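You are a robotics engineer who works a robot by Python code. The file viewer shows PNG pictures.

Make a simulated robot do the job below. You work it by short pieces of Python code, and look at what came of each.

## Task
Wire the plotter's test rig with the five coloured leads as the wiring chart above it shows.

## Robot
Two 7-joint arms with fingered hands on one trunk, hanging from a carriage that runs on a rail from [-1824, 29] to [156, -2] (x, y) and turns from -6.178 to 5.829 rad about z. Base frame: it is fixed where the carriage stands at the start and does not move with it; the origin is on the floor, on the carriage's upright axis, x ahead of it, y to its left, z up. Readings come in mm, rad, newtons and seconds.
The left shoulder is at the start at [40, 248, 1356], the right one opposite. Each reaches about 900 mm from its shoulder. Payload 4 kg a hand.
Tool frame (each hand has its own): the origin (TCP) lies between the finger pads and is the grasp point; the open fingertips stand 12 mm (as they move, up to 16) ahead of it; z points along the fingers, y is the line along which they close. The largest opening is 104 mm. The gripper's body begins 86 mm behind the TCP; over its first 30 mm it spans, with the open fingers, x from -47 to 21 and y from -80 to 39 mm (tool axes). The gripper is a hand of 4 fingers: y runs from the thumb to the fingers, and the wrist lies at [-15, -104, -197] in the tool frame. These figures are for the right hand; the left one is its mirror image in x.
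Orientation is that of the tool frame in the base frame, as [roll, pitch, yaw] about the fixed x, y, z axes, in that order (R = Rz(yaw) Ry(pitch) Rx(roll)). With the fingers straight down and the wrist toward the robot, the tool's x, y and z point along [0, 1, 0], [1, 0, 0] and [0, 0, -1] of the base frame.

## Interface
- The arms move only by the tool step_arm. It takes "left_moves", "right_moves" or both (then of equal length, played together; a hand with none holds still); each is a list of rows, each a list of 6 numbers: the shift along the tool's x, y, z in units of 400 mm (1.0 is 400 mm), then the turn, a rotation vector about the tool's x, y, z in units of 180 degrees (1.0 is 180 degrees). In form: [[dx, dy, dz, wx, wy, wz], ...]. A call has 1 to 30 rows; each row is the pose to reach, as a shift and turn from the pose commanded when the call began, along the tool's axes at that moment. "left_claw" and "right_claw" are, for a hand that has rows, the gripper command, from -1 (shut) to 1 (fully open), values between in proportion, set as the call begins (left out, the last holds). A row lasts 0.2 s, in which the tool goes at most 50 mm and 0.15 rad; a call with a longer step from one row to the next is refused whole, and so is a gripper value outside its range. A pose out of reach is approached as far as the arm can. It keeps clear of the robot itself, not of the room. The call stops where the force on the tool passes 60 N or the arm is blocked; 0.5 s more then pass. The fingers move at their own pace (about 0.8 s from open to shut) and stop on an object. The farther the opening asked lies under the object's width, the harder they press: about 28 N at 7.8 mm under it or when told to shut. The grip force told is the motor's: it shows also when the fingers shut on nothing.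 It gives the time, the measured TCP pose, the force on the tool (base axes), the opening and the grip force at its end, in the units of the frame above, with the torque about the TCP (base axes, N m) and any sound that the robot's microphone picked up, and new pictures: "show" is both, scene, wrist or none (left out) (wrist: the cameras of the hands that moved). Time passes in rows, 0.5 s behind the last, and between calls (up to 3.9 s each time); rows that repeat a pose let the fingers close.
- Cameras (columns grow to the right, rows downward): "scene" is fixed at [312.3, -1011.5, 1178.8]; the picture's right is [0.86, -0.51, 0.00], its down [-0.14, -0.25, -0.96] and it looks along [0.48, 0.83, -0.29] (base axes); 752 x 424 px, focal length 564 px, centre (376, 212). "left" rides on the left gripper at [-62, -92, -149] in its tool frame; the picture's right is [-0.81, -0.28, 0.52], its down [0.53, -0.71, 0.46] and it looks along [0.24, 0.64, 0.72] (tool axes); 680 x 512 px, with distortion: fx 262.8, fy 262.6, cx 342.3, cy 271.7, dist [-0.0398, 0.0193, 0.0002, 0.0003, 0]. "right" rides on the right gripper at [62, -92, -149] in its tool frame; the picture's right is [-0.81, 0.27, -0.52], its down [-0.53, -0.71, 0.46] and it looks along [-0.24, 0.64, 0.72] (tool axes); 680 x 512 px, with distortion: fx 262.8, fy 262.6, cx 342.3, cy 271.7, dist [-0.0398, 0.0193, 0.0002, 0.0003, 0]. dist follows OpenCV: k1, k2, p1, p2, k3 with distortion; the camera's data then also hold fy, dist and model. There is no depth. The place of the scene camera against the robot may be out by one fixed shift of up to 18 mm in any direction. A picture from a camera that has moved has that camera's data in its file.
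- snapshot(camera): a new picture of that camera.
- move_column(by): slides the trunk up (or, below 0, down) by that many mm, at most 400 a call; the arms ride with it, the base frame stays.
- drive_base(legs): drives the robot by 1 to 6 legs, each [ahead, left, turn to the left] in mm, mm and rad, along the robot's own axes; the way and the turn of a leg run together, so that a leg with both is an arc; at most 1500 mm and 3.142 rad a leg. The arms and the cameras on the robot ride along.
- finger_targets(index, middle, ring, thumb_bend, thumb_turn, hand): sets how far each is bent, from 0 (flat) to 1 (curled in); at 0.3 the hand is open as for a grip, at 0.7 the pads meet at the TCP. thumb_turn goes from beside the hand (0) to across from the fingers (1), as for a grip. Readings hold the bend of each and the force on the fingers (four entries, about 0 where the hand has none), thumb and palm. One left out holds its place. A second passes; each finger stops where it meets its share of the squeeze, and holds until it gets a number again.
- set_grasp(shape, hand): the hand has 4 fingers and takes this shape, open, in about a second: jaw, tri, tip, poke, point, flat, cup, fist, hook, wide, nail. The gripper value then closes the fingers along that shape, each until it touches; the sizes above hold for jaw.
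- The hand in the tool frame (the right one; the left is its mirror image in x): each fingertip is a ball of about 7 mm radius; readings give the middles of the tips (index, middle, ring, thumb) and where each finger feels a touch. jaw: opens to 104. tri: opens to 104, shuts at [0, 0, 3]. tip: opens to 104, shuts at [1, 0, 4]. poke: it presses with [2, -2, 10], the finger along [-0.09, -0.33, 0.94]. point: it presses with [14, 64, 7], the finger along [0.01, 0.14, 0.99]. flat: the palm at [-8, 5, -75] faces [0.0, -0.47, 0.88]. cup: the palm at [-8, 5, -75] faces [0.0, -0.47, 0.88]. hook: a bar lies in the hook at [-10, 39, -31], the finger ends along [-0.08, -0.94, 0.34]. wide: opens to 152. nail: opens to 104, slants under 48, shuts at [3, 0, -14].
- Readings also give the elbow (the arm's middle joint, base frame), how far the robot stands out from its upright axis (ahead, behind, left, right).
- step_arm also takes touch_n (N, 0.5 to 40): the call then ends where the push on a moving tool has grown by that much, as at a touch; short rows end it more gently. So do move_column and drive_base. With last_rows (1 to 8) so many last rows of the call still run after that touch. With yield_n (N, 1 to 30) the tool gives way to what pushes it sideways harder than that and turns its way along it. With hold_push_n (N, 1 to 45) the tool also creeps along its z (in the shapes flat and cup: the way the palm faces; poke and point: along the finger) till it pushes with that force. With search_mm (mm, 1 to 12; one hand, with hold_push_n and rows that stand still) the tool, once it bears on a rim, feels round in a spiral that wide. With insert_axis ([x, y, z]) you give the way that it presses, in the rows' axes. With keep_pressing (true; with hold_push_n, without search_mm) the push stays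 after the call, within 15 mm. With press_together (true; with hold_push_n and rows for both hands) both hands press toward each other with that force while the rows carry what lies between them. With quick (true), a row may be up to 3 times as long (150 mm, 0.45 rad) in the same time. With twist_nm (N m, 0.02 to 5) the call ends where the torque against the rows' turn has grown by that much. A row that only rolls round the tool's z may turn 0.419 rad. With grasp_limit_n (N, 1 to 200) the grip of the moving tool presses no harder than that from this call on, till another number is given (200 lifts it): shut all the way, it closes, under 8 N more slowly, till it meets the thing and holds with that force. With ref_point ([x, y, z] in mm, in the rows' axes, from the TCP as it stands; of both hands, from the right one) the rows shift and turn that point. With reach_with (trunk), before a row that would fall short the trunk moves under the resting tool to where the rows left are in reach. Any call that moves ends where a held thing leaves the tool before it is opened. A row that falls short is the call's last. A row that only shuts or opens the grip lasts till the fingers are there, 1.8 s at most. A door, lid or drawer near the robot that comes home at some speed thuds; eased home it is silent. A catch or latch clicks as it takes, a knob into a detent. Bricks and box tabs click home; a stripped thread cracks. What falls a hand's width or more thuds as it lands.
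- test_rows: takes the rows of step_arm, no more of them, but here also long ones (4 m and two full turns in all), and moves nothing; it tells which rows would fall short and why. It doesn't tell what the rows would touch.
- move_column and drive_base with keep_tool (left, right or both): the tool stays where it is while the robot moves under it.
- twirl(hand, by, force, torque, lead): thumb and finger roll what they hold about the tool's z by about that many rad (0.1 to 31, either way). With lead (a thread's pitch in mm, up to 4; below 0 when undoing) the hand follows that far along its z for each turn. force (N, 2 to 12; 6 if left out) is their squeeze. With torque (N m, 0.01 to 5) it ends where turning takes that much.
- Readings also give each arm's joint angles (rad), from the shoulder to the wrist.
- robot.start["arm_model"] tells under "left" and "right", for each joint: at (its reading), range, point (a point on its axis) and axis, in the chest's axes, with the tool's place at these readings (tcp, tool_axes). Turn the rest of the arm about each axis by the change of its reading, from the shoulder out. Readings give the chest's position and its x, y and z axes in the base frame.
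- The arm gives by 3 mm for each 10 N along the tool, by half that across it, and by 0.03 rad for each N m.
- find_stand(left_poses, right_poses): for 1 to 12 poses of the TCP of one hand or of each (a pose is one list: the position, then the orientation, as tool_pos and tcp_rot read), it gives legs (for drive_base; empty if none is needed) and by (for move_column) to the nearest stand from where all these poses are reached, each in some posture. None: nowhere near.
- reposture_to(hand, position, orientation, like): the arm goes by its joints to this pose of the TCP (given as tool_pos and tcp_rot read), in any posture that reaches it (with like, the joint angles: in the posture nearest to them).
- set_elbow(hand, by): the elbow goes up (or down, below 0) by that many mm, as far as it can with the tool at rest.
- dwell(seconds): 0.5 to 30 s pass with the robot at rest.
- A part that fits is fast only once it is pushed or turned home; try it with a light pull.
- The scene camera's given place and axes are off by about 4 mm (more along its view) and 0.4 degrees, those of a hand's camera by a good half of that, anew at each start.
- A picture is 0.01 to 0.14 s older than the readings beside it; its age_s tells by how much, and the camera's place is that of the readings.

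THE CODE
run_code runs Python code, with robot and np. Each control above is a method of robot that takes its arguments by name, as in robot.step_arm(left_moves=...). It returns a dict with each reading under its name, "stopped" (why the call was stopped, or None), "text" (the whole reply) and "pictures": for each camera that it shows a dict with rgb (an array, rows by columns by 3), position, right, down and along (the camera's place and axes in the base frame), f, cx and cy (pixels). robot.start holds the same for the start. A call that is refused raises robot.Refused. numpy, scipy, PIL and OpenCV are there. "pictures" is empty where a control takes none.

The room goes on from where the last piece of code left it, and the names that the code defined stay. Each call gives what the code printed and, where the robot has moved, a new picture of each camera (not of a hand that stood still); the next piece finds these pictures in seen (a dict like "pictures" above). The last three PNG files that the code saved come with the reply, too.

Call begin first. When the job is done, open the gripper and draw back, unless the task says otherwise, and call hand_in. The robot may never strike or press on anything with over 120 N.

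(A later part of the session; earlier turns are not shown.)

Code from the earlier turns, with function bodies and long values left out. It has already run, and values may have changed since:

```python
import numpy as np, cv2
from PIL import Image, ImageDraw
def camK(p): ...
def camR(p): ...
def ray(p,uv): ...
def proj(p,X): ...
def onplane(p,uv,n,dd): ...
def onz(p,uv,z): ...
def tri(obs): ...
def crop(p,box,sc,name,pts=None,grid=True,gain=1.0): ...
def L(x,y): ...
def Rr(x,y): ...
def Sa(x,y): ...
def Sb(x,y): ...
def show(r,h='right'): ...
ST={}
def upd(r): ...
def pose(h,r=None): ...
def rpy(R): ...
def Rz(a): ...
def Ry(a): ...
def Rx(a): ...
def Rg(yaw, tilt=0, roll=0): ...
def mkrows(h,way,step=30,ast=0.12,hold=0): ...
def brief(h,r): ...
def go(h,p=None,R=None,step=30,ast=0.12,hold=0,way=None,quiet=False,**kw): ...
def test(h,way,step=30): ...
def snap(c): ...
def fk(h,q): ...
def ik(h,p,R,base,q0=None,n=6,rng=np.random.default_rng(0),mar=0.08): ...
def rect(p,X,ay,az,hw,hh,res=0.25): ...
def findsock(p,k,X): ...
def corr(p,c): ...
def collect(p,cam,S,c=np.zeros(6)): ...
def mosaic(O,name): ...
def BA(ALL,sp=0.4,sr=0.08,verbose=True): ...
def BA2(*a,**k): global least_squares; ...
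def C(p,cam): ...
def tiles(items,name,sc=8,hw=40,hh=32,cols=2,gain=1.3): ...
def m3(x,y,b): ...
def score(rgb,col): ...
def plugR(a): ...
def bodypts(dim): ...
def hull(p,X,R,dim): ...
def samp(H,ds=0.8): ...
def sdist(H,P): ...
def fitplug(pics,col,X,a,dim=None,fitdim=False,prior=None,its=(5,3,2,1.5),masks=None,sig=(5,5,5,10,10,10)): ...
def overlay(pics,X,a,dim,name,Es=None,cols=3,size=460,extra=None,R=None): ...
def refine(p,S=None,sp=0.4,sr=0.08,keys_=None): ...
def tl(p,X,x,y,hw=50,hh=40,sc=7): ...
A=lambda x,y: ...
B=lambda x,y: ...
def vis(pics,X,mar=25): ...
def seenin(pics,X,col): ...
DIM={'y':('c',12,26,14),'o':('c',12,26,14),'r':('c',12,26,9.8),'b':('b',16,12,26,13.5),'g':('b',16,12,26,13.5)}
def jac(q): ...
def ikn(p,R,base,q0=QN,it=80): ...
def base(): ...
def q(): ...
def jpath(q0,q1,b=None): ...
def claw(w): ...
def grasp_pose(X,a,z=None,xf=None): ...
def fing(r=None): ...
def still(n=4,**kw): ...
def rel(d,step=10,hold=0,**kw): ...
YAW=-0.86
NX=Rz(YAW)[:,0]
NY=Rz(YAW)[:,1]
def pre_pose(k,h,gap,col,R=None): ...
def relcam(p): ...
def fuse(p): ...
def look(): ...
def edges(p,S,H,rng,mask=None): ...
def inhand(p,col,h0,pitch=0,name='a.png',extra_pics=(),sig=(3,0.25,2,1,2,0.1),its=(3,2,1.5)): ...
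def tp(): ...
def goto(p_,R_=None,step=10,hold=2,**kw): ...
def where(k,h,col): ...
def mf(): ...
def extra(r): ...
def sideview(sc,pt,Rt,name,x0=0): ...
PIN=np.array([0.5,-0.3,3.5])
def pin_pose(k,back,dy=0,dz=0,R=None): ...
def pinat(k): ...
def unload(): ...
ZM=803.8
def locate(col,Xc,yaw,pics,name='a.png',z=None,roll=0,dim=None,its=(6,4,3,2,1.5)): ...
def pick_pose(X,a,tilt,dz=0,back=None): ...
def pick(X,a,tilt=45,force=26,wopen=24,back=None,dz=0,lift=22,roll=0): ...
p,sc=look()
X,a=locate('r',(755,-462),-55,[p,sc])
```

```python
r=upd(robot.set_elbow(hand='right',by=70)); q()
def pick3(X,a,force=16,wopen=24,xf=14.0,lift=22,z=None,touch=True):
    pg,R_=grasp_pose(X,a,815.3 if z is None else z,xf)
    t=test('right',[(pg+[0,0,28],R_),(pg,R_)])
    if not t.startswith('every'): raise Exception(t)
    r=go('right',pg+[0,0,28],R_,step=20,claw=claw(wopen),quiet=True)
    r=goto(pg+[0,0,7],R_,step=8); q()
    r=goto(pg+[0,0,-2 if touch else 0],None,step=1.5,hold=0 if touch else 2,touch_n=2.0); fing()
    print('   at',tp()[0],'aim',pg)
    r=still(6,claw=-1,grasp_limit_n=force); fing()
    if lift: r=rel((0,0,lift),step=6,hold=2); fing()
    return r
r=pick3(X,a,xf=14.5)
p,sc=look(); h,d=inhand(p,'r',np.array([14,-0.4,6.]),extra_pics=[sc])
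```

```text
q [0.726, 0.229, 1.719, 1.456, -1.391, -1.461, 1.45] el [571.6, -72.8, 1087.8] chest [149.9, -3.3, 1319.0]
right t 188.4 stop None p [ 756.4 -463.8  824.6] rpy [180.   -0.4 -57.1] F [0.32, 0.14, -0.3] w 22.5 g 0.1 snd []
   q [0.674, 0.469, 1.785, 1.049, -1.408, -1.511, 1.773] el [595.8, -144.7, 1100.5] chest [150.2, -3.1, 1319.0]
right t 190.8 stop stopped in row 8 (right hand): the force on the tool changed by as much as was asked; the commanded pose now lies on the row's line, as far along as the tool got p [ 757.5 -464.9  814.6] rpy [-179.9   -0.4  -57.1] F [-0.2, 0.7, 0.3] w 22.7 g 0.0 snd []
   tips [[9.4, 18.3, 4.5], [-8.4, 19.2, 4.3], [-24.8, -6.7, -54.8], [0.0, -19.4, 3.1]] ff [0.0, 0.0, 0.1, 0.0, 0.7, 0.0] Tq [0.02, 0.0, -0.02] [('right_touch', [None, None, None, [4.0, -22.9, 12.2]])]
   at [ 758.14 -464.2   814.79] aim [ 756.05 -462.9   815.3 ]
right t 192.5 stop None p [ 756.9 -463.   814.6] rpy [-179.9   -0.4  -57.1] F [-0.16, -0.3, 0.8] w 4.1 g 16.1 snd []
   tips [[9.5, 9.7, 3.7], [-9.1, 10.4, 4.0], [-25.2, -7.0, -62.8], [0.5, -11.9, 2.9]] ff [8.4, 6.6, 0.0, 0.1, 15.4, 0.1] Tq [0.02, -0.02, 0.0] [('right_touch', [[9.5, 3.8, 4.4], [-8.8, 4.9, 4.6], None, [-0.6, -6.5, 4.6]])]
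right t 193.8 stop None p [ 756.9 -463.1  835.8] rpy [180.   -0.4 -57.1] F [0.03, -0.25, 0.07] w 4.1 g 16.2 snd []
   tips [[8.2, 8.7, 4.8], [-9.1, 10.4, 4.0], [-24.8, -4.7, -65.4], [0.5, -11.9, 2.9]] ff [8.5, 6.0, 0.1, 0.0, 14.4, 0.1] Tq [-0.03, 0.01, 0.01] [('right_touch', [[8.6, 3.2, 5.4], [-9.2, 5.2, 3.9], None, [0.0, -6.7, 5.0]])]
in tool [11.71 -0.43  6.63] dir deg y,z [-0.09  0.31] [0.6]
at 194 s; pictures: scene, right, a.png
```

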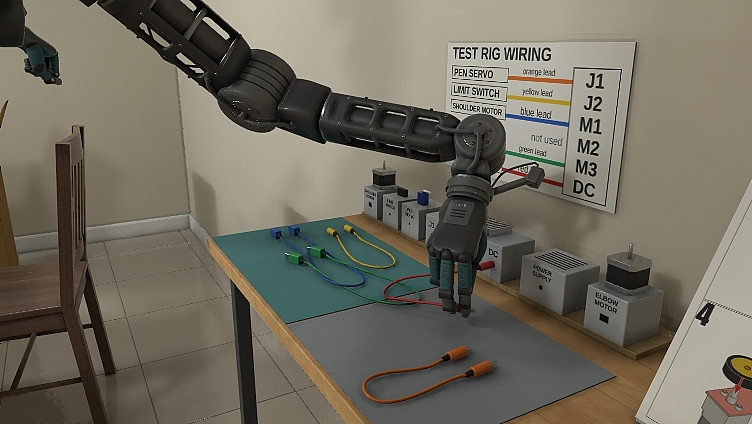

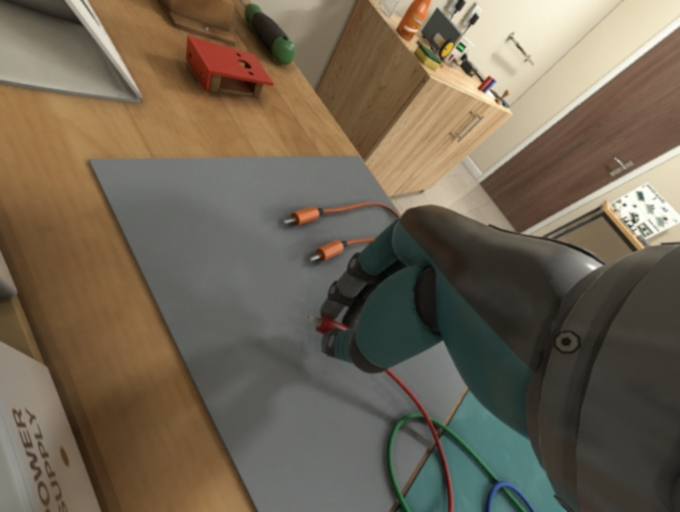

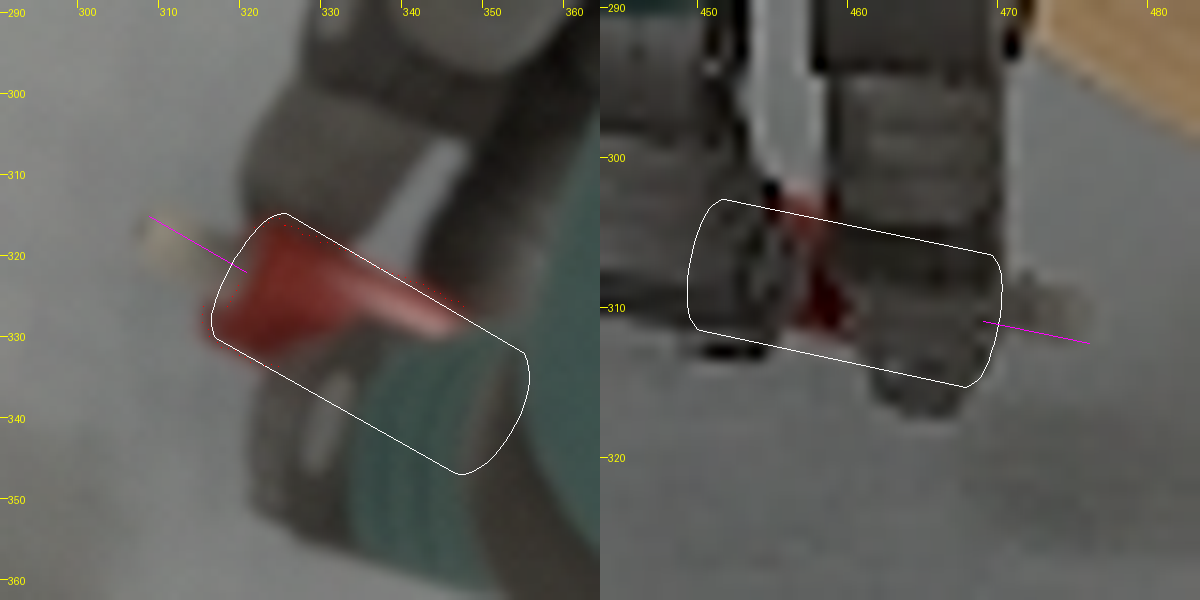

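```python
h,d=inhand(p,'r',np.array([13,-1.3,4.8]),extra_pics=[sc],sig=(3,1.5,0.4,1,2,0.1))
def approach(k,h,col,R=None,via=None):
    pp,R_=pre_pose(k,h,18,col,R)
    r=go('right',way=(via or [])+[(pp+[0,0,6],R_)],step=20,ast=0.1); q()
    r=goto(pre_pose(k,h,8,col,R)[0],R_); where(k,h,col)
    r=goto(pre_pose(k,h,2.5,col,R)[0],R_); return where(k,h,col)
def feed(k,h,col,fmax=7,n=8,dmax=9,st=1.5):
    for i in range(n):
        v=where(k,h,col)
        F_=np.array(ST.get('right_mean force',ST['right_force']))
        if -F_@NX>fmax or v[0]>dmax: break
        r=rel(NX*st-NY*np.clip(v[1]*0.4,-.6,.6)-np.array([0,0,np.clip(v[2]*0.4,-.6,.6)]),step=1.5,hold=3)
        if r['stopped']: break
    fing()
h[0]=12.7
approach('PW',h,'r')
feed('PW',h,'r',fmax=6.5,n=10,dmax=6.5)
```

```text
in tool [12.39 -1.56  4.8 ] dir deg y,z [-0.12  0.31] [0.56]
right t 196.3 stop None p [ 849.9 -480.2  849.6] rpy [180.   -0.2  -1. ] F [-1.2, -0.3, 0.5] w 4.0 g 16.3 snd []
   q [0.62, 0.394, 1.642, 1.176, -1.136, -1.086, 0.901] el [584.3, -131.3, 1082.5] chest [150.2, -3.2, 1319.0]
right t 197.1 stop None p [ 859.9 -478.8  841. ] rpy [-179.7    0.2   -1.1] F [0.06, 0.19, -0.2] w 4.0 g 15.9 snd []
   tip vs socket (depth,left,up) [-8.48  0.29 -1.3 ]
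right t 197.8 stop None p [ 865.5 -479.3  841.8] rpy [-179.8   -0.3   -0.6] F [0.49, 0.11, -0.12] w 4.0 g 15.9 snd []
   tip vs socket (depth,left,up) [-2.68  0.68 -0.55]
   tip vs socket (depth,left,up) [-2.68  0.68 -0.55]
right t 198.9 stop None p [ 865.6 -479.2  842.4] rpy [-179.8   -0.3   -0.5] F [0.04, 0.03, 0.0] w 4.0 g 16.2 snd []
   tip vs socket (depth,left,up) [-2.29  0.02  0.15]
right t 200.4 stop None p [ 869.6 -479.8  840.7] rpy [-179.9   -0.3   -0.6] F [0.01, -0.06, -0.31] w 4.0 g 16.3 snd []
   tip vs socket (depth,left,up) [ 1.65  0.05 -0.02]
right t 201.5 stop stopped in row 4 (right hand): the held thing left the tool; the commanded pose is now the measured one p [ 870.4 -479.3  841.4] rpy [-179.8   -0.3   -0.5] F [0.1, 0.03, 0.55] w 0.0 g 16.0 snd []
   tips [[9.7, 4.3, 5.0], [-9.0, 4.0, 4.0], [-25.1, -7.5, -55.9], [0.2, -5.4, 3.3]] ff [0.0, 0.0, 0.1, 0.1, 0.0, 0.0] Tq [0.0, 0.01, -0.01] [('right_touch', [[8.7, 4.1, 6.5], [-8.7, 4.3, 5.0], None, [0.1, -7.1, 4.5]])]
at 202 s; pictures: scene, right, a.png
```

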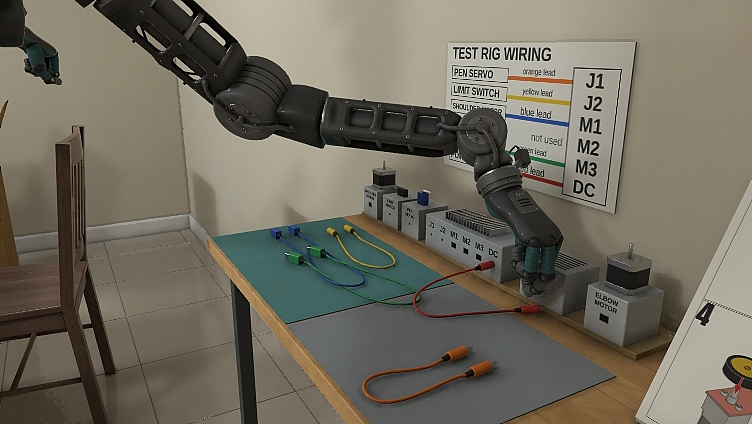

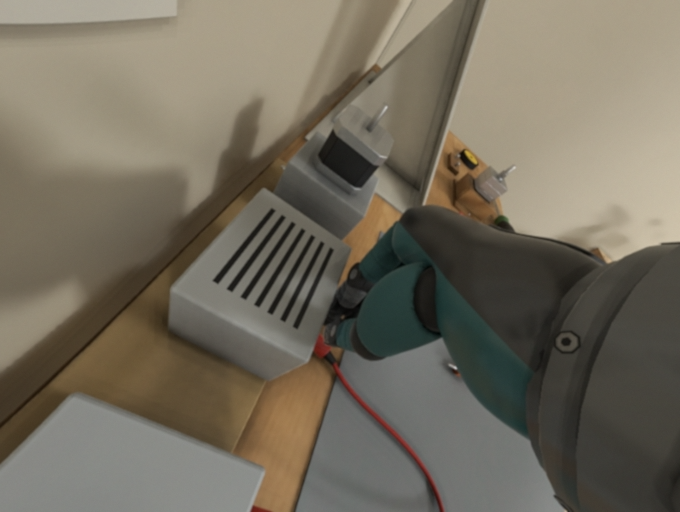

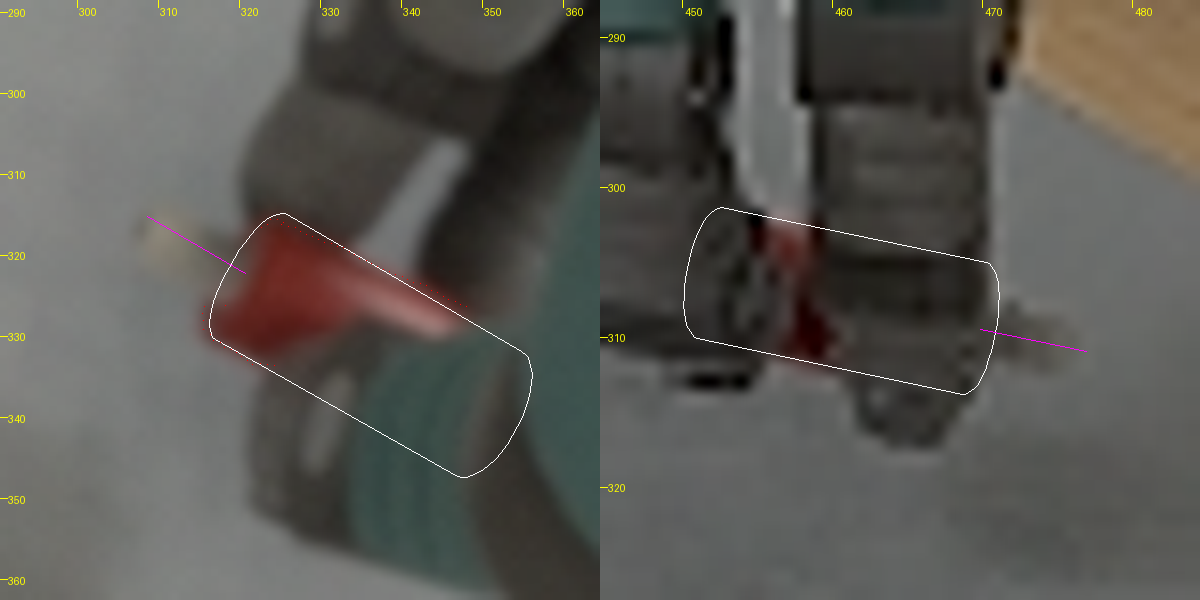

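```python
extra(ST)
r=rel((-15,0,15),step=8,claw=claw(24))
r=go('right',(800,-480,865),Rg(15),step=20,hold=2); q()
p,sc=look(); X0=onz(sc,(528,310),809); print(X0)
X,a=locate('r',X0,-10,[p,sc])
```

```text
>> ['stopped in row 4 (right hand): the held thing left the tool; the commanded pose is now the measured one']
right t 202.7 stop None p [ 853.4 -479.4  856.8] rpy [-179.8   -0.3   -0.6] F [-0.2, 0.4, -1.0] w 23.5 g 0.1 snd []
right t 204.2 stop None p [ 800.8 -481.8  866.3] rpy [179.7  -0.2  15. ] F [0.03, -0.22, -0.04] w 23.6 g 0.1 snd []
   q [0.564, 0.239, 1.695, 1.52, -0.822, -1.049, 0.393] el [545.9, -101.4, 1058.4] chest [150.1, -3.1, 1319.0]
[ 864.87 -481.99  809.  ]
plug front [ 883.27 -483.42  809.31] angles [-22.17   0.45  -0.03] [0.22, 0.74]
at 204 s; pictures: scene, right, a.png
```

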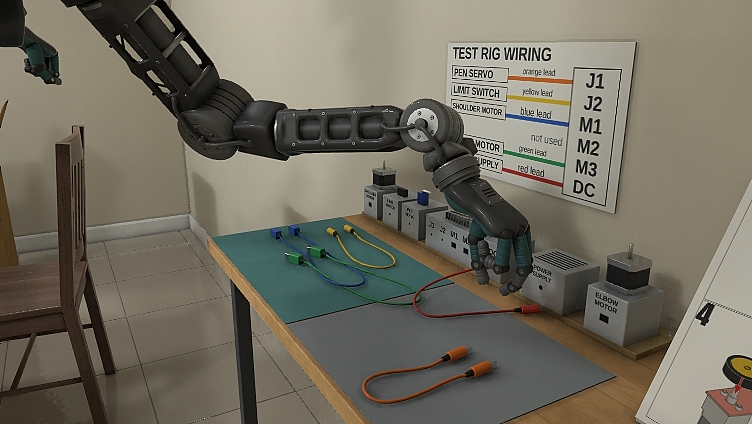

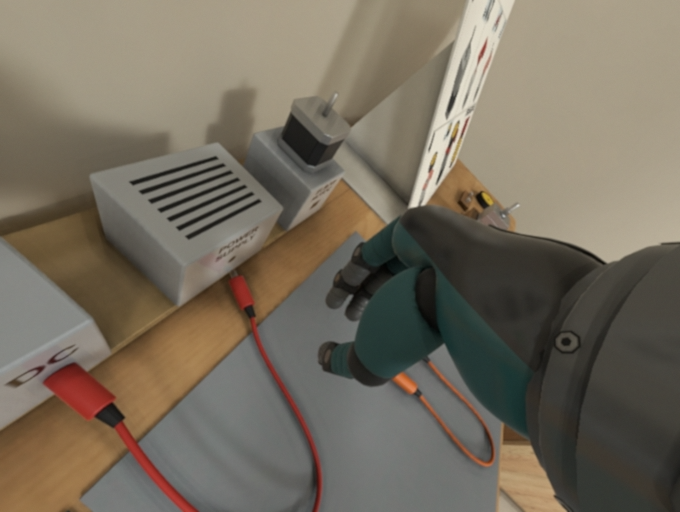

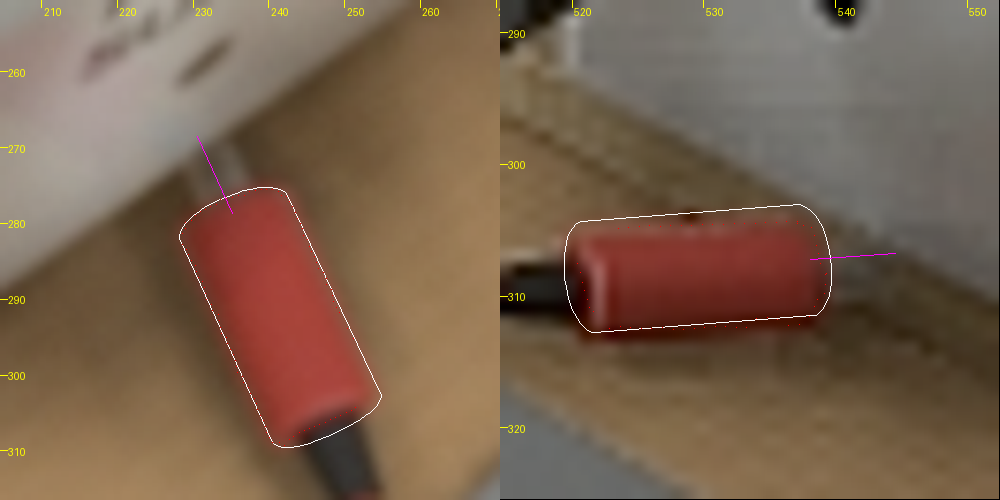

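```python
X,a,_,Es,e=fitplug([p,sc],'r',X+[-2,0,-2],a); print(X,a,e)
Xc=X-plugR(a)[:,0]*13; aa=(-13,); X_=Xc+Rg(aa[0])[:,0]*13
r=pick3(X_,aa,force=6,wopen=23,xf=14,lift=0,z=813.5)
zg=tp()[0][2]; print('zg',zg)
r=rel((-5,0,6),step=3,hold=1); fing()
ims=[crop(snap('right'),(295,300,365,350),6,None,gain=1.3)]
for i in range(3):
    r=upd(robot.dwell(seconds=3)); brief('right',r); fing(); ims.append(crop(snap('right'),(295,300,365,350),6,None,gain=1.3))
W=Image.new('RGB',(840,600))
for i,im in enumerate(ims): W.paste(im,(420*(i%2),300*(i//2)))
W.save('a.png')
```

```text
[ 883.4  -483.96  808.06] [-22.96  -1.28   0.64] [0.21, 0.5]
right t 206.7 stop None p [ 869.5 -478.4  819.6] rpy [180.   -0.1 -12.9] F [0.29, -0.03, -0.58] w 23.6 g 0.0 snd []
   q [0.616, 0.545, 1.623, 0.833, -1.286, -1.15, 1.309] el [597.7, -171.9, 1104.1] chest [150.1, -3.1, 1319.0]
right t 208.5 stop stopped in row 6 (right hand): the force on the tool changed by as much as was asked; the commanded pose now lies on the row's line, as far along as the tool got p [ 870.9 -478.7  812.4] rpy [-180.    -0.3  -12.8] F [-2.0, 0.3, 1.0] w 21.7 g 0.0 snd []
   tips [[9.2, 19.0, 3.4], [-8.6, 20.2, 3.4], [-24.9, -7.0, -54.4], [-0.3, -19.7, 2.7]] ff [0.0, 0.0, 0.0, 0.0, 2.0, 0.1] Tq [-0.02, -0.13, 0.04] [('right_touch', [None, None, None, [12.9, -34.0, -58.1]])]
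   at [ 870.65 -477.62  813.07] aim [ 870.46 -478.67  813.5 ]
right t 210.3 stop None p [ 870.5 -477.6  813.4] rpy [179.9  -0.2 -12.9] F [-1.45, 0.03, 0.66] w 4.4 g 5.8 snd []
   tips [[9.0, 10.4, 4.6], [-8.1, 9.8, 3.9], [-25.7, -5.6, -63.1], [-0.4, -10.4, 2.5]] ff [4.2, 3.0, 0.1, 0.0, 7.5, 0.1] Tq [0.01, -0.04, 0.0] [('right_touch', [[8.8, 6.0, 6.1], [-8.3, 4.5, 5.2], None, [-0.7, -5.7, 4.9]])]
zg 813.0707441882805
right t 211.4 stop None p [ 866.2 -477.5  819. ] rpy [180.   -0.2 -12.9] F [0.5, 0.1, -0.5] w 1.7 g 4.0 snd []
   tips [[9.0, 10.4, 4.6], [-8.9, 10.2, 3.7], [-25.2, -4.7, -64.3], [-0.1, -12.4, 4.8]] ff [3.1, 2.1, 0.1, 0.0, 5.2, 0.0] Tq [0.0, -0.02, 0.0] [('right_touch', [[9.2, 6.0, 7.4], [-7.7, 4.6, 6.0], None, [-0.3, -6.2, 6.7]])]
right t 214.4 stop None p [ 866.2 -477.6  819. ] rpy [180.   -0.2 -12.9] F [0.09, 0.02, -0.23] w 3.8 g 4.1 snd []
   tips [[8.7, 10.8, 3.8], [-8.9, 10.2, 3.7], [-25.1, -5.5, -62.4], [0.3, -11.5, 2.6]] ff [2.7, 2.5, 0.0, 0.0, 5.1, 0.0] Tq [-0.01, 0.01, 0.03] [('right_touch', [[9.7, 6.5, 6.1], [-8.2, 5.1, 6.2], None, [-1.2, -6.0, 5.2]])]
right t 217.4 stop None p [ 866.2 -477.6  819.1] rpy [180.   -0.2 -12.9] F [0.07, -0.08, -0.16] w 3.8 g 4.1 snd []
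   tips [[8.7, 10.8, 3.8], [-8.9, 10.2, 3.7], [-25.1, -5.5, -62.4], [0.3, -11.5, 2.6]] ff [2.7, 2.4, 0.0, 0.0, 5.2, 0.1] Tq [0.0, -0.02, -0.01] [('right_touch', [[10.2, 5.3, 5.5], [-7.6, 5.7, 5.8], None, [-1.1, -5.3, 5.7]])]
right t 220.4 stop None p [ 866.2 -477.6  819. ] rpy [180.   -0.1 -12.9] F [-0.08, 0.06, -0.05] w 3.8 g 4.2 snd []
   tips [[8.7, 10.8, 3.8], [-8.9, 10.2, 3.7], [-25.1, -5.5, -62.4], [0.3, -11.5, 2.6]] ff [2.7, 2.5, 0.0, 0.0, 5.2, 0.0] Tq [0.01, 0.0, 0.02] [('right_touch', [[10.3, 6.2, 6.3], [-7.9, 4.7, 6.1], None, [-1.0, -5.4, 5.1]])]
at 220 s; pictures: scene, right, a.png
```

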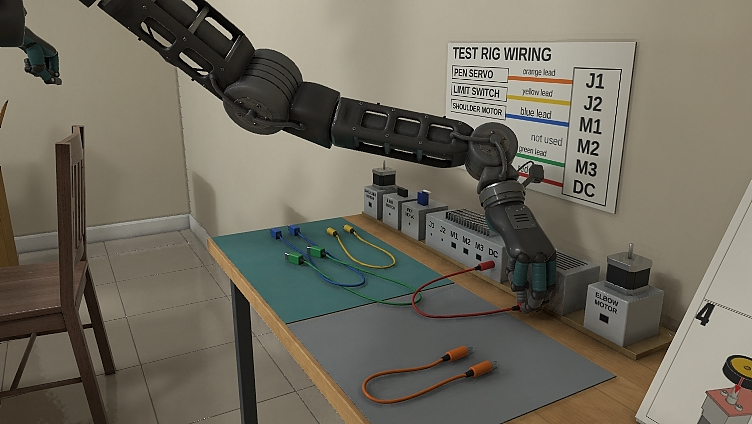

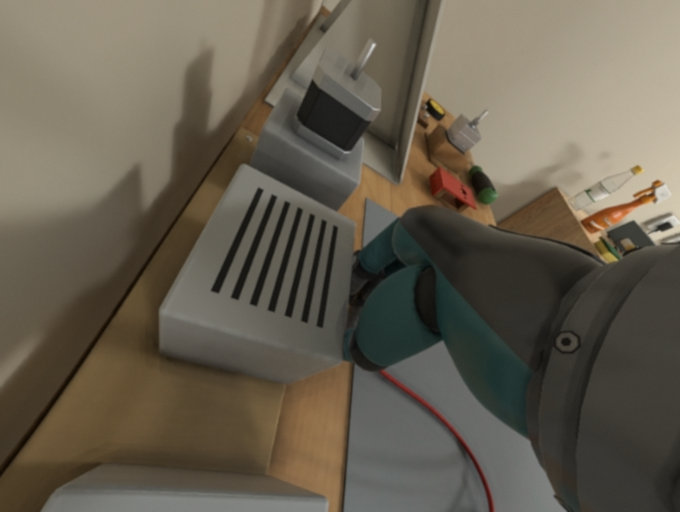

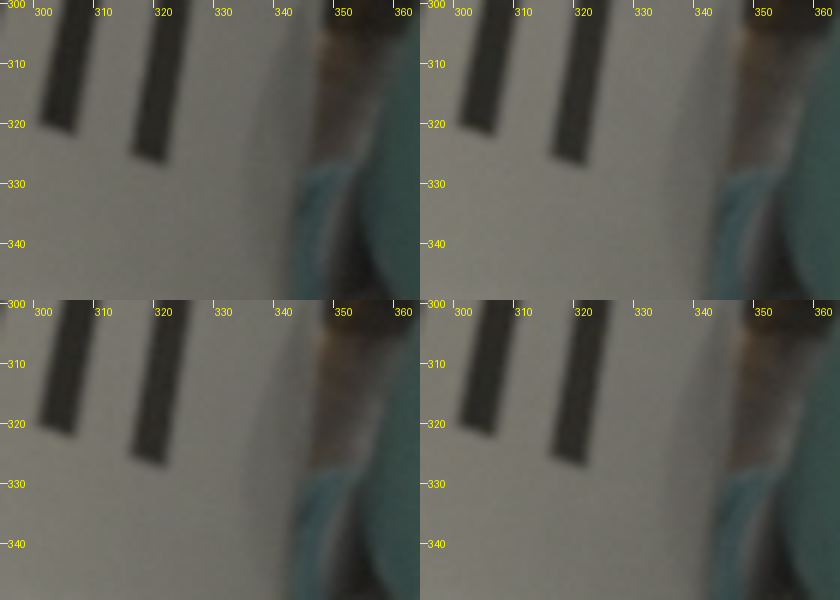

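```python
r=go('right',(835,-478,835),Rg(YAW),step=10,hold=2); fing()
p,sc=look(); h,d=inhand(p,'r',np.array([13.5,-0.5,5.5]),extra_pics=[sc],sig=(3,0.6,0.6,2,2,0.1))
ims=[crop(p,(295,300,365,350),8,None,gain=1.3)]
r=upd(robot.dwell(seconds=4)); fing(); ims.append(crop(snap('right'),(295,300,365,350),8,None,gain=1.3))
W=Image.new('RGB',(1120,400))
for i,im in enumerate(ims): W.paste(im,(560*i,0))
W.save('b.png')
```

```text
right t 221.8 stop None p [ 836.8 -479.7  835.3] rpy [-179.9   -0.3   -1. ] F [0.12, -0.08, -0.03] w 3.8 g 4.1 snd []
   tips [[8.7, 10.8, 3.8], [-8.9, 10.2, 3.7], [-25.1, -5.5, -62.4], [0.3, -11.5, 2.6]] ff [2.7, 2.4, 0.1, 0.0, 5.1, 0.1] Tq [0.03, 0.03, -0.02] [('right_touch', [[9.1, 6.0, 5.7], [-8.6, 5.3, 6.2], None, [-0.7, -5.8, 4.6]])]
in tool [13.77 -0.83  5.72] dir deg y,z [ 0.8  -0.51] [0.2]
   tips [[8.7, 10.8, 3.8], [-8.9, 10.2, 3.7], [-25.1, -5.5, -62.4], [0.3, -11.5, 2.6]] ff [2.6, 2.5, 0.2, 0.0, 5.2, 0.0] Tq [0.0, 0.0, -0.02] [('right_touch', [[9.8, 5.9, 6.3], [-7.2, 5.2, 6.2], None, [-1.0, -5.9, 4.6]])]
at 226 s; pictures: scene, right, a.png, b.png
```

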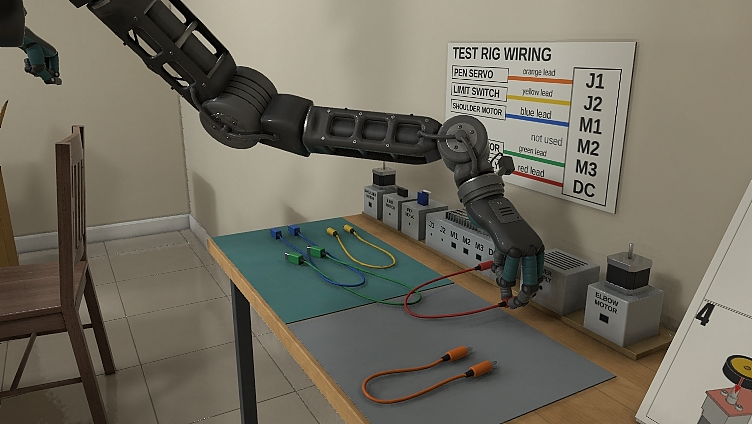

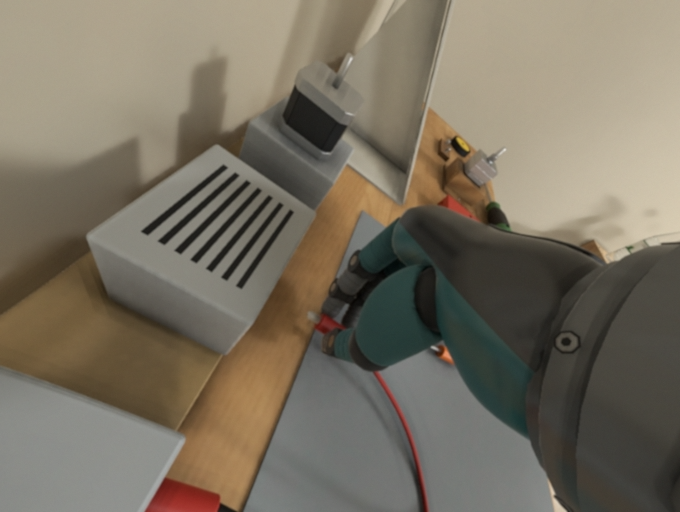

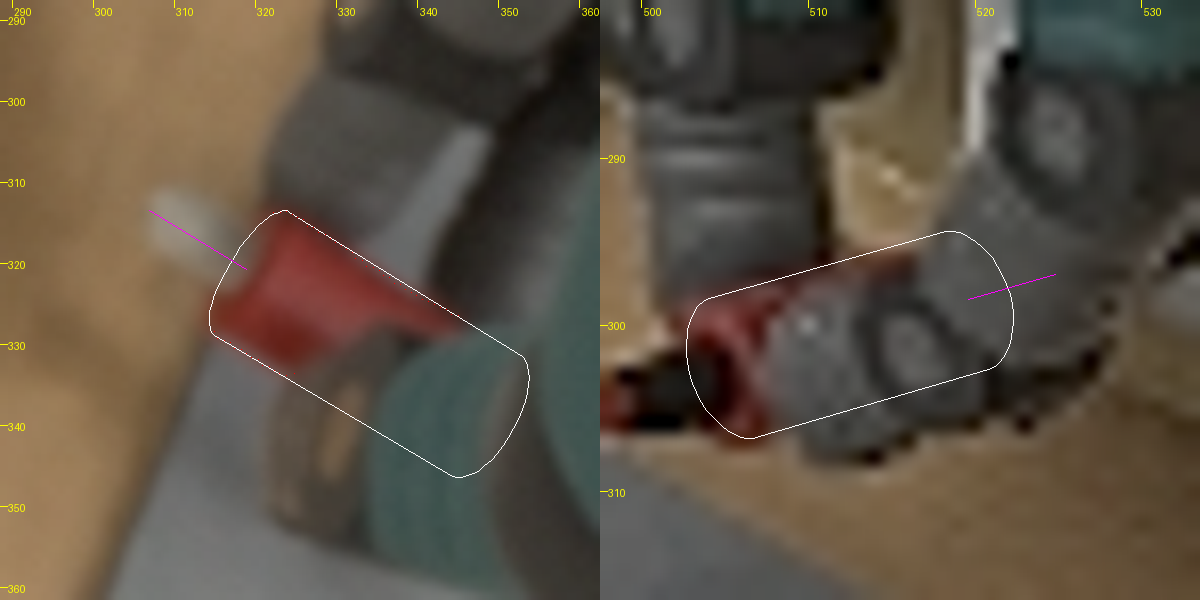

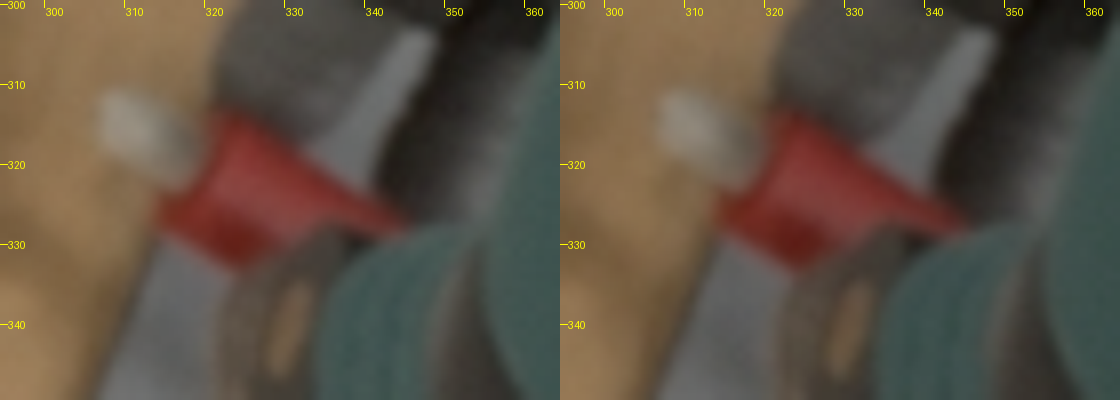

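```python
def align(k,h,col,gap,R=None,tol=0.6,n=3):
    for i in range(n):
        pp,R_=pre_pose(k,h,gap,col,R); r=goto(pp,R_,quiet=True); v=where(k,h,col)
        if abs(v[1])<tol and abs(v[2])<tol: break
    return v
align('PW',h,'r',12,n=1); align('PW',h,'r',4)
r=rel(NX*12,step=1,touch_n=3.5); where('PW',h,'r'); fing()
```

```text
tip vs socket (depth,left,up) [-14.     0.37   0.08]
   tip vs socket (depth,left,up) [-3.42 -1.57 -0.55]
   tip vs socket (depth,left,up) [-4.19  0.28  0.07]
right t 230.3 stop stopped in row 8 (right hand): the held thing left the tool; the commanded pose is now the measured one p [ 868.5 -476.7  843.2] rpy [-179.7   -0.1   -1.1] F [-0.2, -0.6, 0.2] w 0.3 g 5.6 snd []
   tip vs socket (depth,left,up) [1.76 2.02 0.08]
   tips [[9.9, 5.4, 3.9], [-8.8, 4.6, 3.8], [-25.4, -7.0, -55.8], [0.0, -4.5, 2.8]] ff [0.0, 0.0, 0.1, 0.1, 0.0, 0.0] Tq [-0.02, -0.01, -0.02] [('right_touch', [[10.2, 5.8, 5.2], [-8.3, 5.2, 6.1], None, [-1.8, -5.5, 4.5]])]
at 230 s; pictures: scene, right
```

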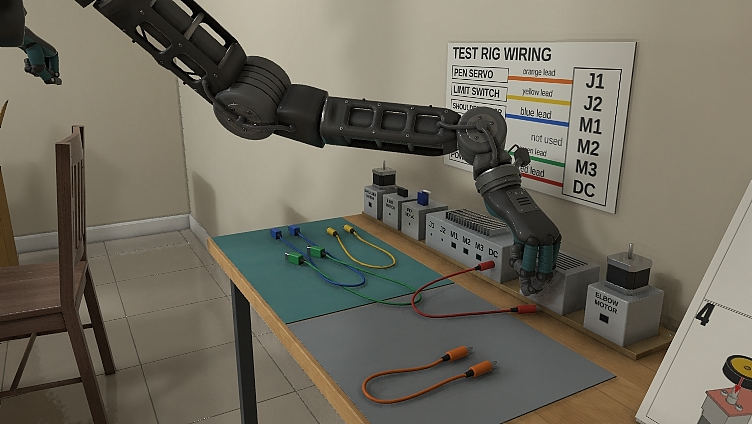

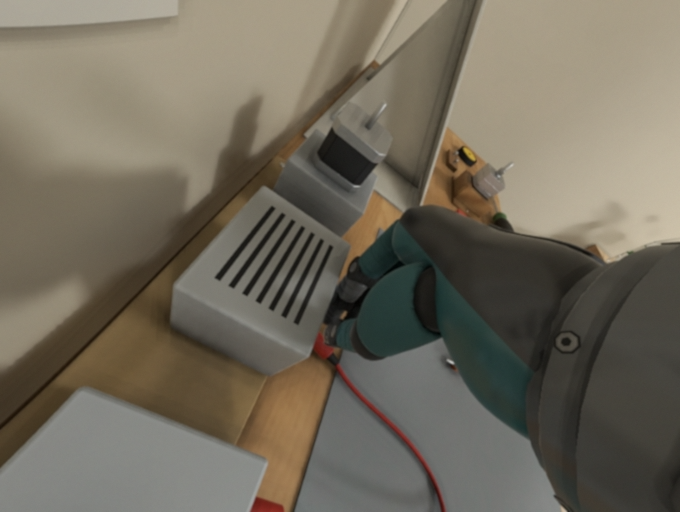

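```python
r=rel((-15,0,15),step=8,claw=claw(24))
r=go('right',(800,-480,865),Rg(15),step=20,hold=2); q()
p,sc=look(); X,a,_,Es,e=fitplug([p,sc],'r',(883,-483,808),(-22,0,0),its=(7,5,3,2,1.5)); print(X,a,e); overlay([p,sc],X,a,DIM['r'],'c.png',Es,size=400); Xr,ar=X,a
r=go('right',(700,-500,900),Rg(52,-24),hold=1,step=25)
r=upd(robot.set_grasp(shape='nail',hand='right'))
for w,fn in ((22,'a.png'),(10,'b.png')):
    r=still(6,claw=claw(w)); fing()
    p,sc=look(); pt,Rt=p['tool']; sideview(sc,pt,Rt,fn)
```

```text
right t 231.3 stop None p [ 853.  -476.6  856.3] rpy [-179.6   -0.1   -1.1] F [0.2, 0.6, -0.7] w 25.1 g 0.1 snd []
right t 232.7 stop None p [ 799.6 -480.2  867.5] rpy [179.9   0.1  14.9] F [-0.08, 0.08, 0.03] w 25.5 g 0.1 snd []
   q [0.56, 0.234, 1.693, 1.527, -0.82, -1.059, 0.391] el [546.0, -104.6, 1056.1] chest [150.1, -3.1, 1319.0]
[ 880.47 -480.57  807.85] [-21.89  -1.58   0.45] [0.27, 0.54]
right t 234.8 stop None p [ 701.  -503.2  901.2] rpy [-179.8   24.1   52.3] F [0.7, -0.1, 0.3] w 25.5 g 0.0 snd []
right t 238.5 stop None p [ 701.3 -502.8  901.2] rpy [-179.8   23.9   52.3] F [0.09, -0.15, 0.23] w 21.6 g 0.1 snd []
   tips [[3.4, 18.7, -13.4], [-9.1, -3.9, -46.9], [-25.0, -6.5, -54.8], [2.4, -19.4, -14.5]] ff [0.1, 0.0, 0.0, 0.0, 0.1, 0.1] Tq [0.0, -0.01, -0.02] [('right_touch', [[10.2, 5.8, 5.2], [-8.3, 5.2, 6.1], None, [-1.8, -5.5, 4.5]])]
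right t 240.5 stop None p [ 701.3 -502.8  901.2] rpy [-179.8   23.9   52.3] F [-0.12, 0.03, -0.1] w 9.8 g 0.1 snd []
   tips [[3.5, 12.8, -13.0], [-9.1, -3.9, -46.9], [-25.0, -6.5, -54.8], [2.9, -13.7, -14.8]] ff [0.0, 0.0, 0.0, 0.0, 0.0, 0.0] Tq [-0.01, 0.0, -0.01] [('right_touch', [[10.2, 5.8, 5.2], [-8.3, 5.2, 6.1], None, [-1.8, -5.5, 4.5]])]
at 241 s; pictures: scene, right, c.png, a.png, b.png
```

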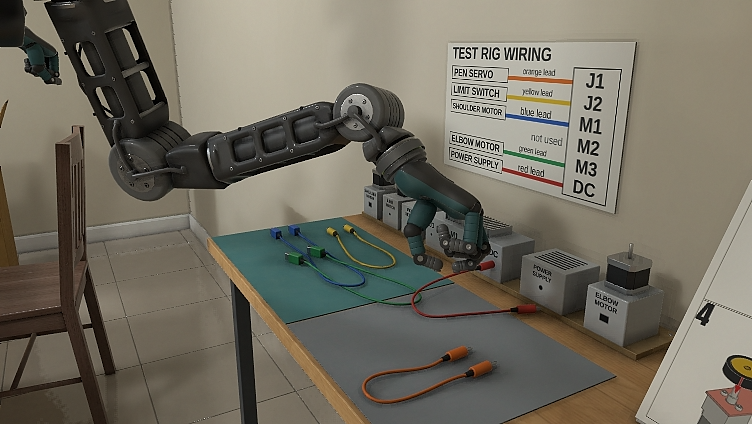

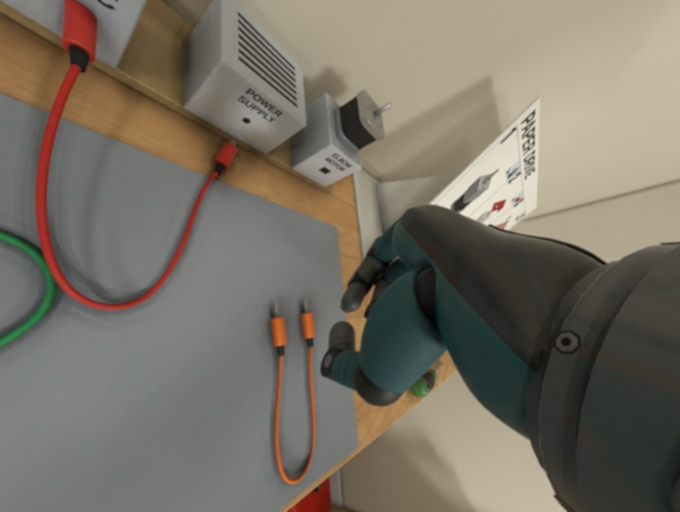

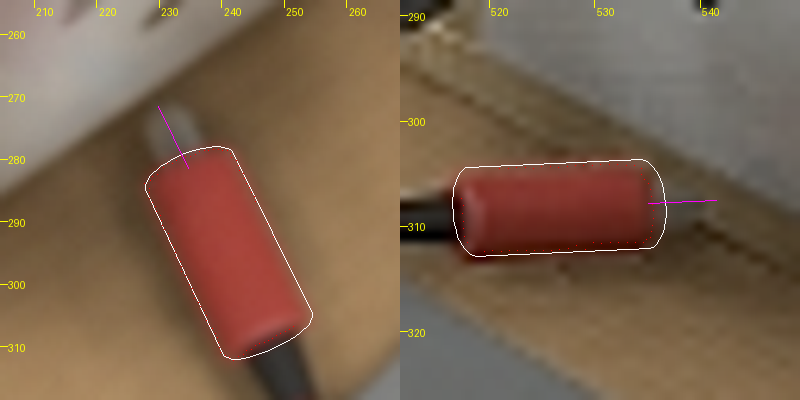

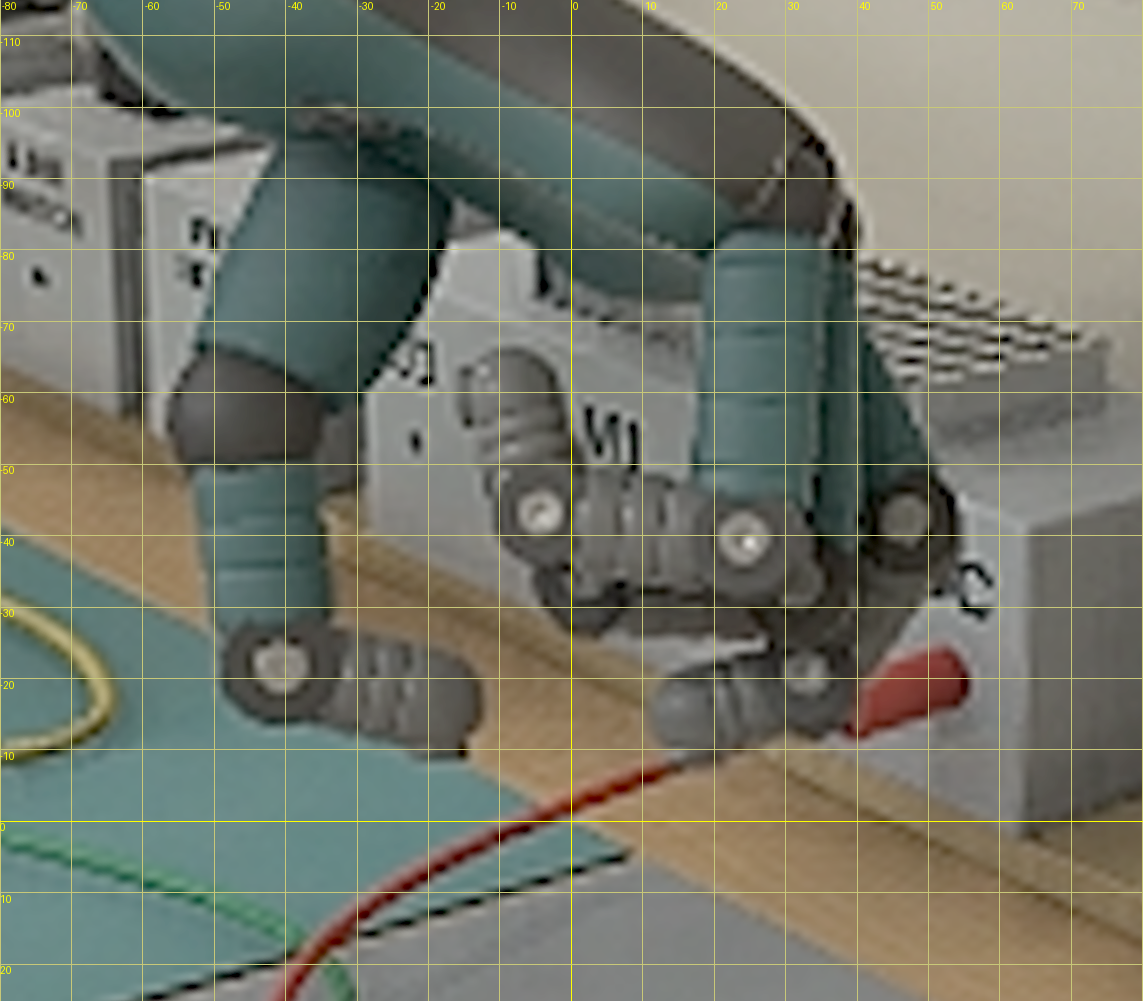

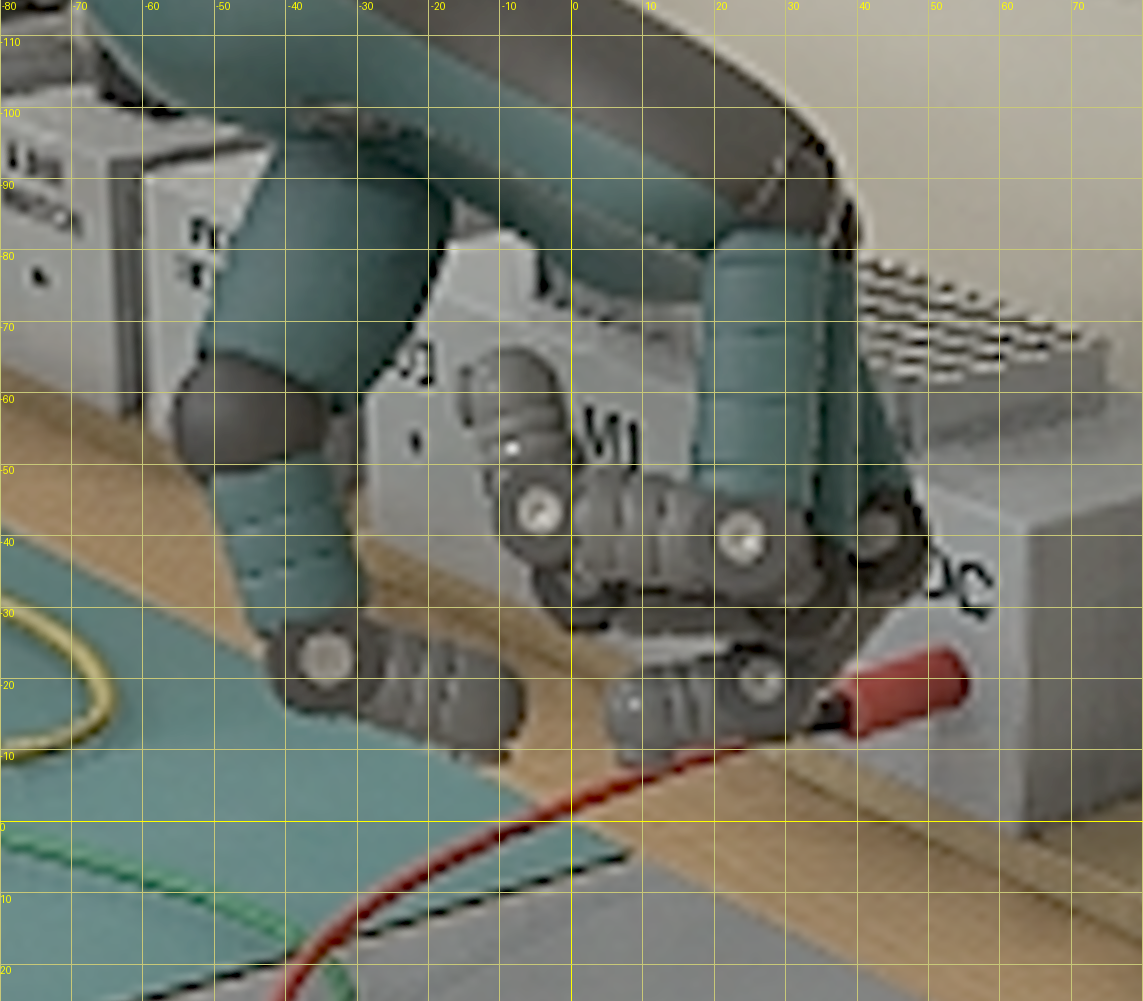

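```python
NP=np.array([3.2,-0.4,-12.])
def pickn(X,a,force=5,wopen=23,back=13,zt=None,yaw=None,lift=16):
    zt=ZM if zt is None else zt
    c=np.array(X)-Rg(a[0])[:,0]*back; R_=Rg(a[0] if yaw is None else yaw); c[2]=zt+6; pg=c-R_@NP
    t=test('right',[(pg+[0,0,30],R_),(pg,R_)])
    if not t.startswith('every'): raise Exception(t)
    r=go('right',pg+[0,0,30],R_,step=20,claw=claw(wopen),quiet=True)
    r=goto(pg+[0,0,12],R_,step=8,quiet=True)
    r=goto(pg+[0,0,5],R_,step=4); q()
    r=rel((0,0,-9),step=1.5,touch_n=3.0); fing()
    print('   at',tp()[0],'aim',pg)
    r=still(8,claw=-1,grasp_limit_n=force,hold_push_n=3); fing()
    if lift: r=rel((0,0,lift),step=8,hold=2); fing()
    return r
r=go('right',(830,-478,850),Rg(-10),step=25)
r=pickn(Xr,ar,zt=801.8,yaw=-14,back=14)
r=go('right',(835,-478,815),Rg(YAW),step=10,hold=2); fing()
p,sc=look(); crop(p,(300,280,400,380),7,'a.png',gain=1.3); crop(sc,(480,270,560,330),10,'b.png',gain=1.3)
```

```text
right t 243.2 stop None p [ 830.4 -475.8  848.8] rpy [180.   -0.2 -10.1] F [0.9, 0.3, -0.3] w 9.8 g 0.1 snd []
right t 246.3 stop None p [ 863.9 -475.8  798.9] rpy [-179.9   -0.2  -14.2] F [-0.79, 0.3, 0.39] w 22.2 g 0.0 snd []
   q [0.583, 0.555, 1.628, 0.764, -1.281, -1.138, 1.377] el [597.2, -177.6, 1102.7] chest [150.1, -3.2, 1319.0]
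right t 248.2 stop stopped in row 6 (right hand): the force on the tool changed by as much as was asked; the commanded pose now lies on the row's line, as far along as the tool got p [ 864.1 -476.4  793.2] rpy [-179.8   -0.5  -14. ] F [-1.2, 0.3, 0.7] w 23.6 g 0.1 snd []
   tips [[3.3, 19.4, -13.9], [-9.1, -3.9, -46.9], [-25.0, -6.5, -54.8], [2.3, -19.8, -15.0]] ff [0.4, 0.0, 0.1, 0.0, 1.5, 0.0] Tq [-0.01, -0.15, 0.04] [('right_touch', [[5.9, 14.3, -7.5], None, None, [20.5, -34.5, -76.8]])]
   at [ 864.06 -475.87  793.73] aim [ 864.28 -474.96  795.8 ]
right t 251.1 stop None p [ 864.4 -476.3  793.1] rpy [-180.    -0.7  -13.9] F [-1.45, 0.26, 2.91] w 7.7 g 4.4 snd []
   tips [[3.9, 9.0, -13.6], [-9.4, -3.7, -56.9], [-24.3, -4.8, -63.9], [3.0, -12.9, -14.9]] ff [7.6, 0.0, 0.1, 0.0, 7.6, 0.0] Tq [-0.05, -0.22, 0.09] [('right_touch', [[5.1, 8.0, -10.8], None, None, [1.9, -8.7, -15.5]])]
right t 252.1 stop None p [ 863.5 -474.4  807. ] rpy [-179.8   -0.3  -14. ] F [-0.34, -0.04, -0.25] w 7.4 g 3.0 snd []
   tips [[3.8, 9.1, -13.5], [-9.3, -3.7, -53.8], [-25.4, -5.7, -61.0], [3.0, -14.1, -15.6]] ff [3.1, 0.0, 0.1, 0.0, 3.5, 0.0] Tq [0.02, -0.01, 0.0] [('right_touch', [[4.0, 6.1, -14.2], None, None, [2.2, -8.2, -14.5]])]
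right t 253.3 stop None p [ 836.2 -480.2  815. ] rpy [-180.     0.2   -0.8] F [-0.22, 0.19, 0.26] w 7.4 g 3.2 snd []
   tips [[3.8, 9.1, -13.5], [-9.3, -3.7, -53.8], [-25.4, -5.7, -61.0], [3.0, -14.1, -15.6]] ff [3.1, 0.0, 0.0, 0.1, 3.3, 0.0] Tq [-0.03, 0.01, 0.01] [('right_touch', [[4.1, 5.7, -13.1], None, None, [1.6, -8.3, -13.1]])]
at 253 s; pictures: scene, right, a.png, b.png
```

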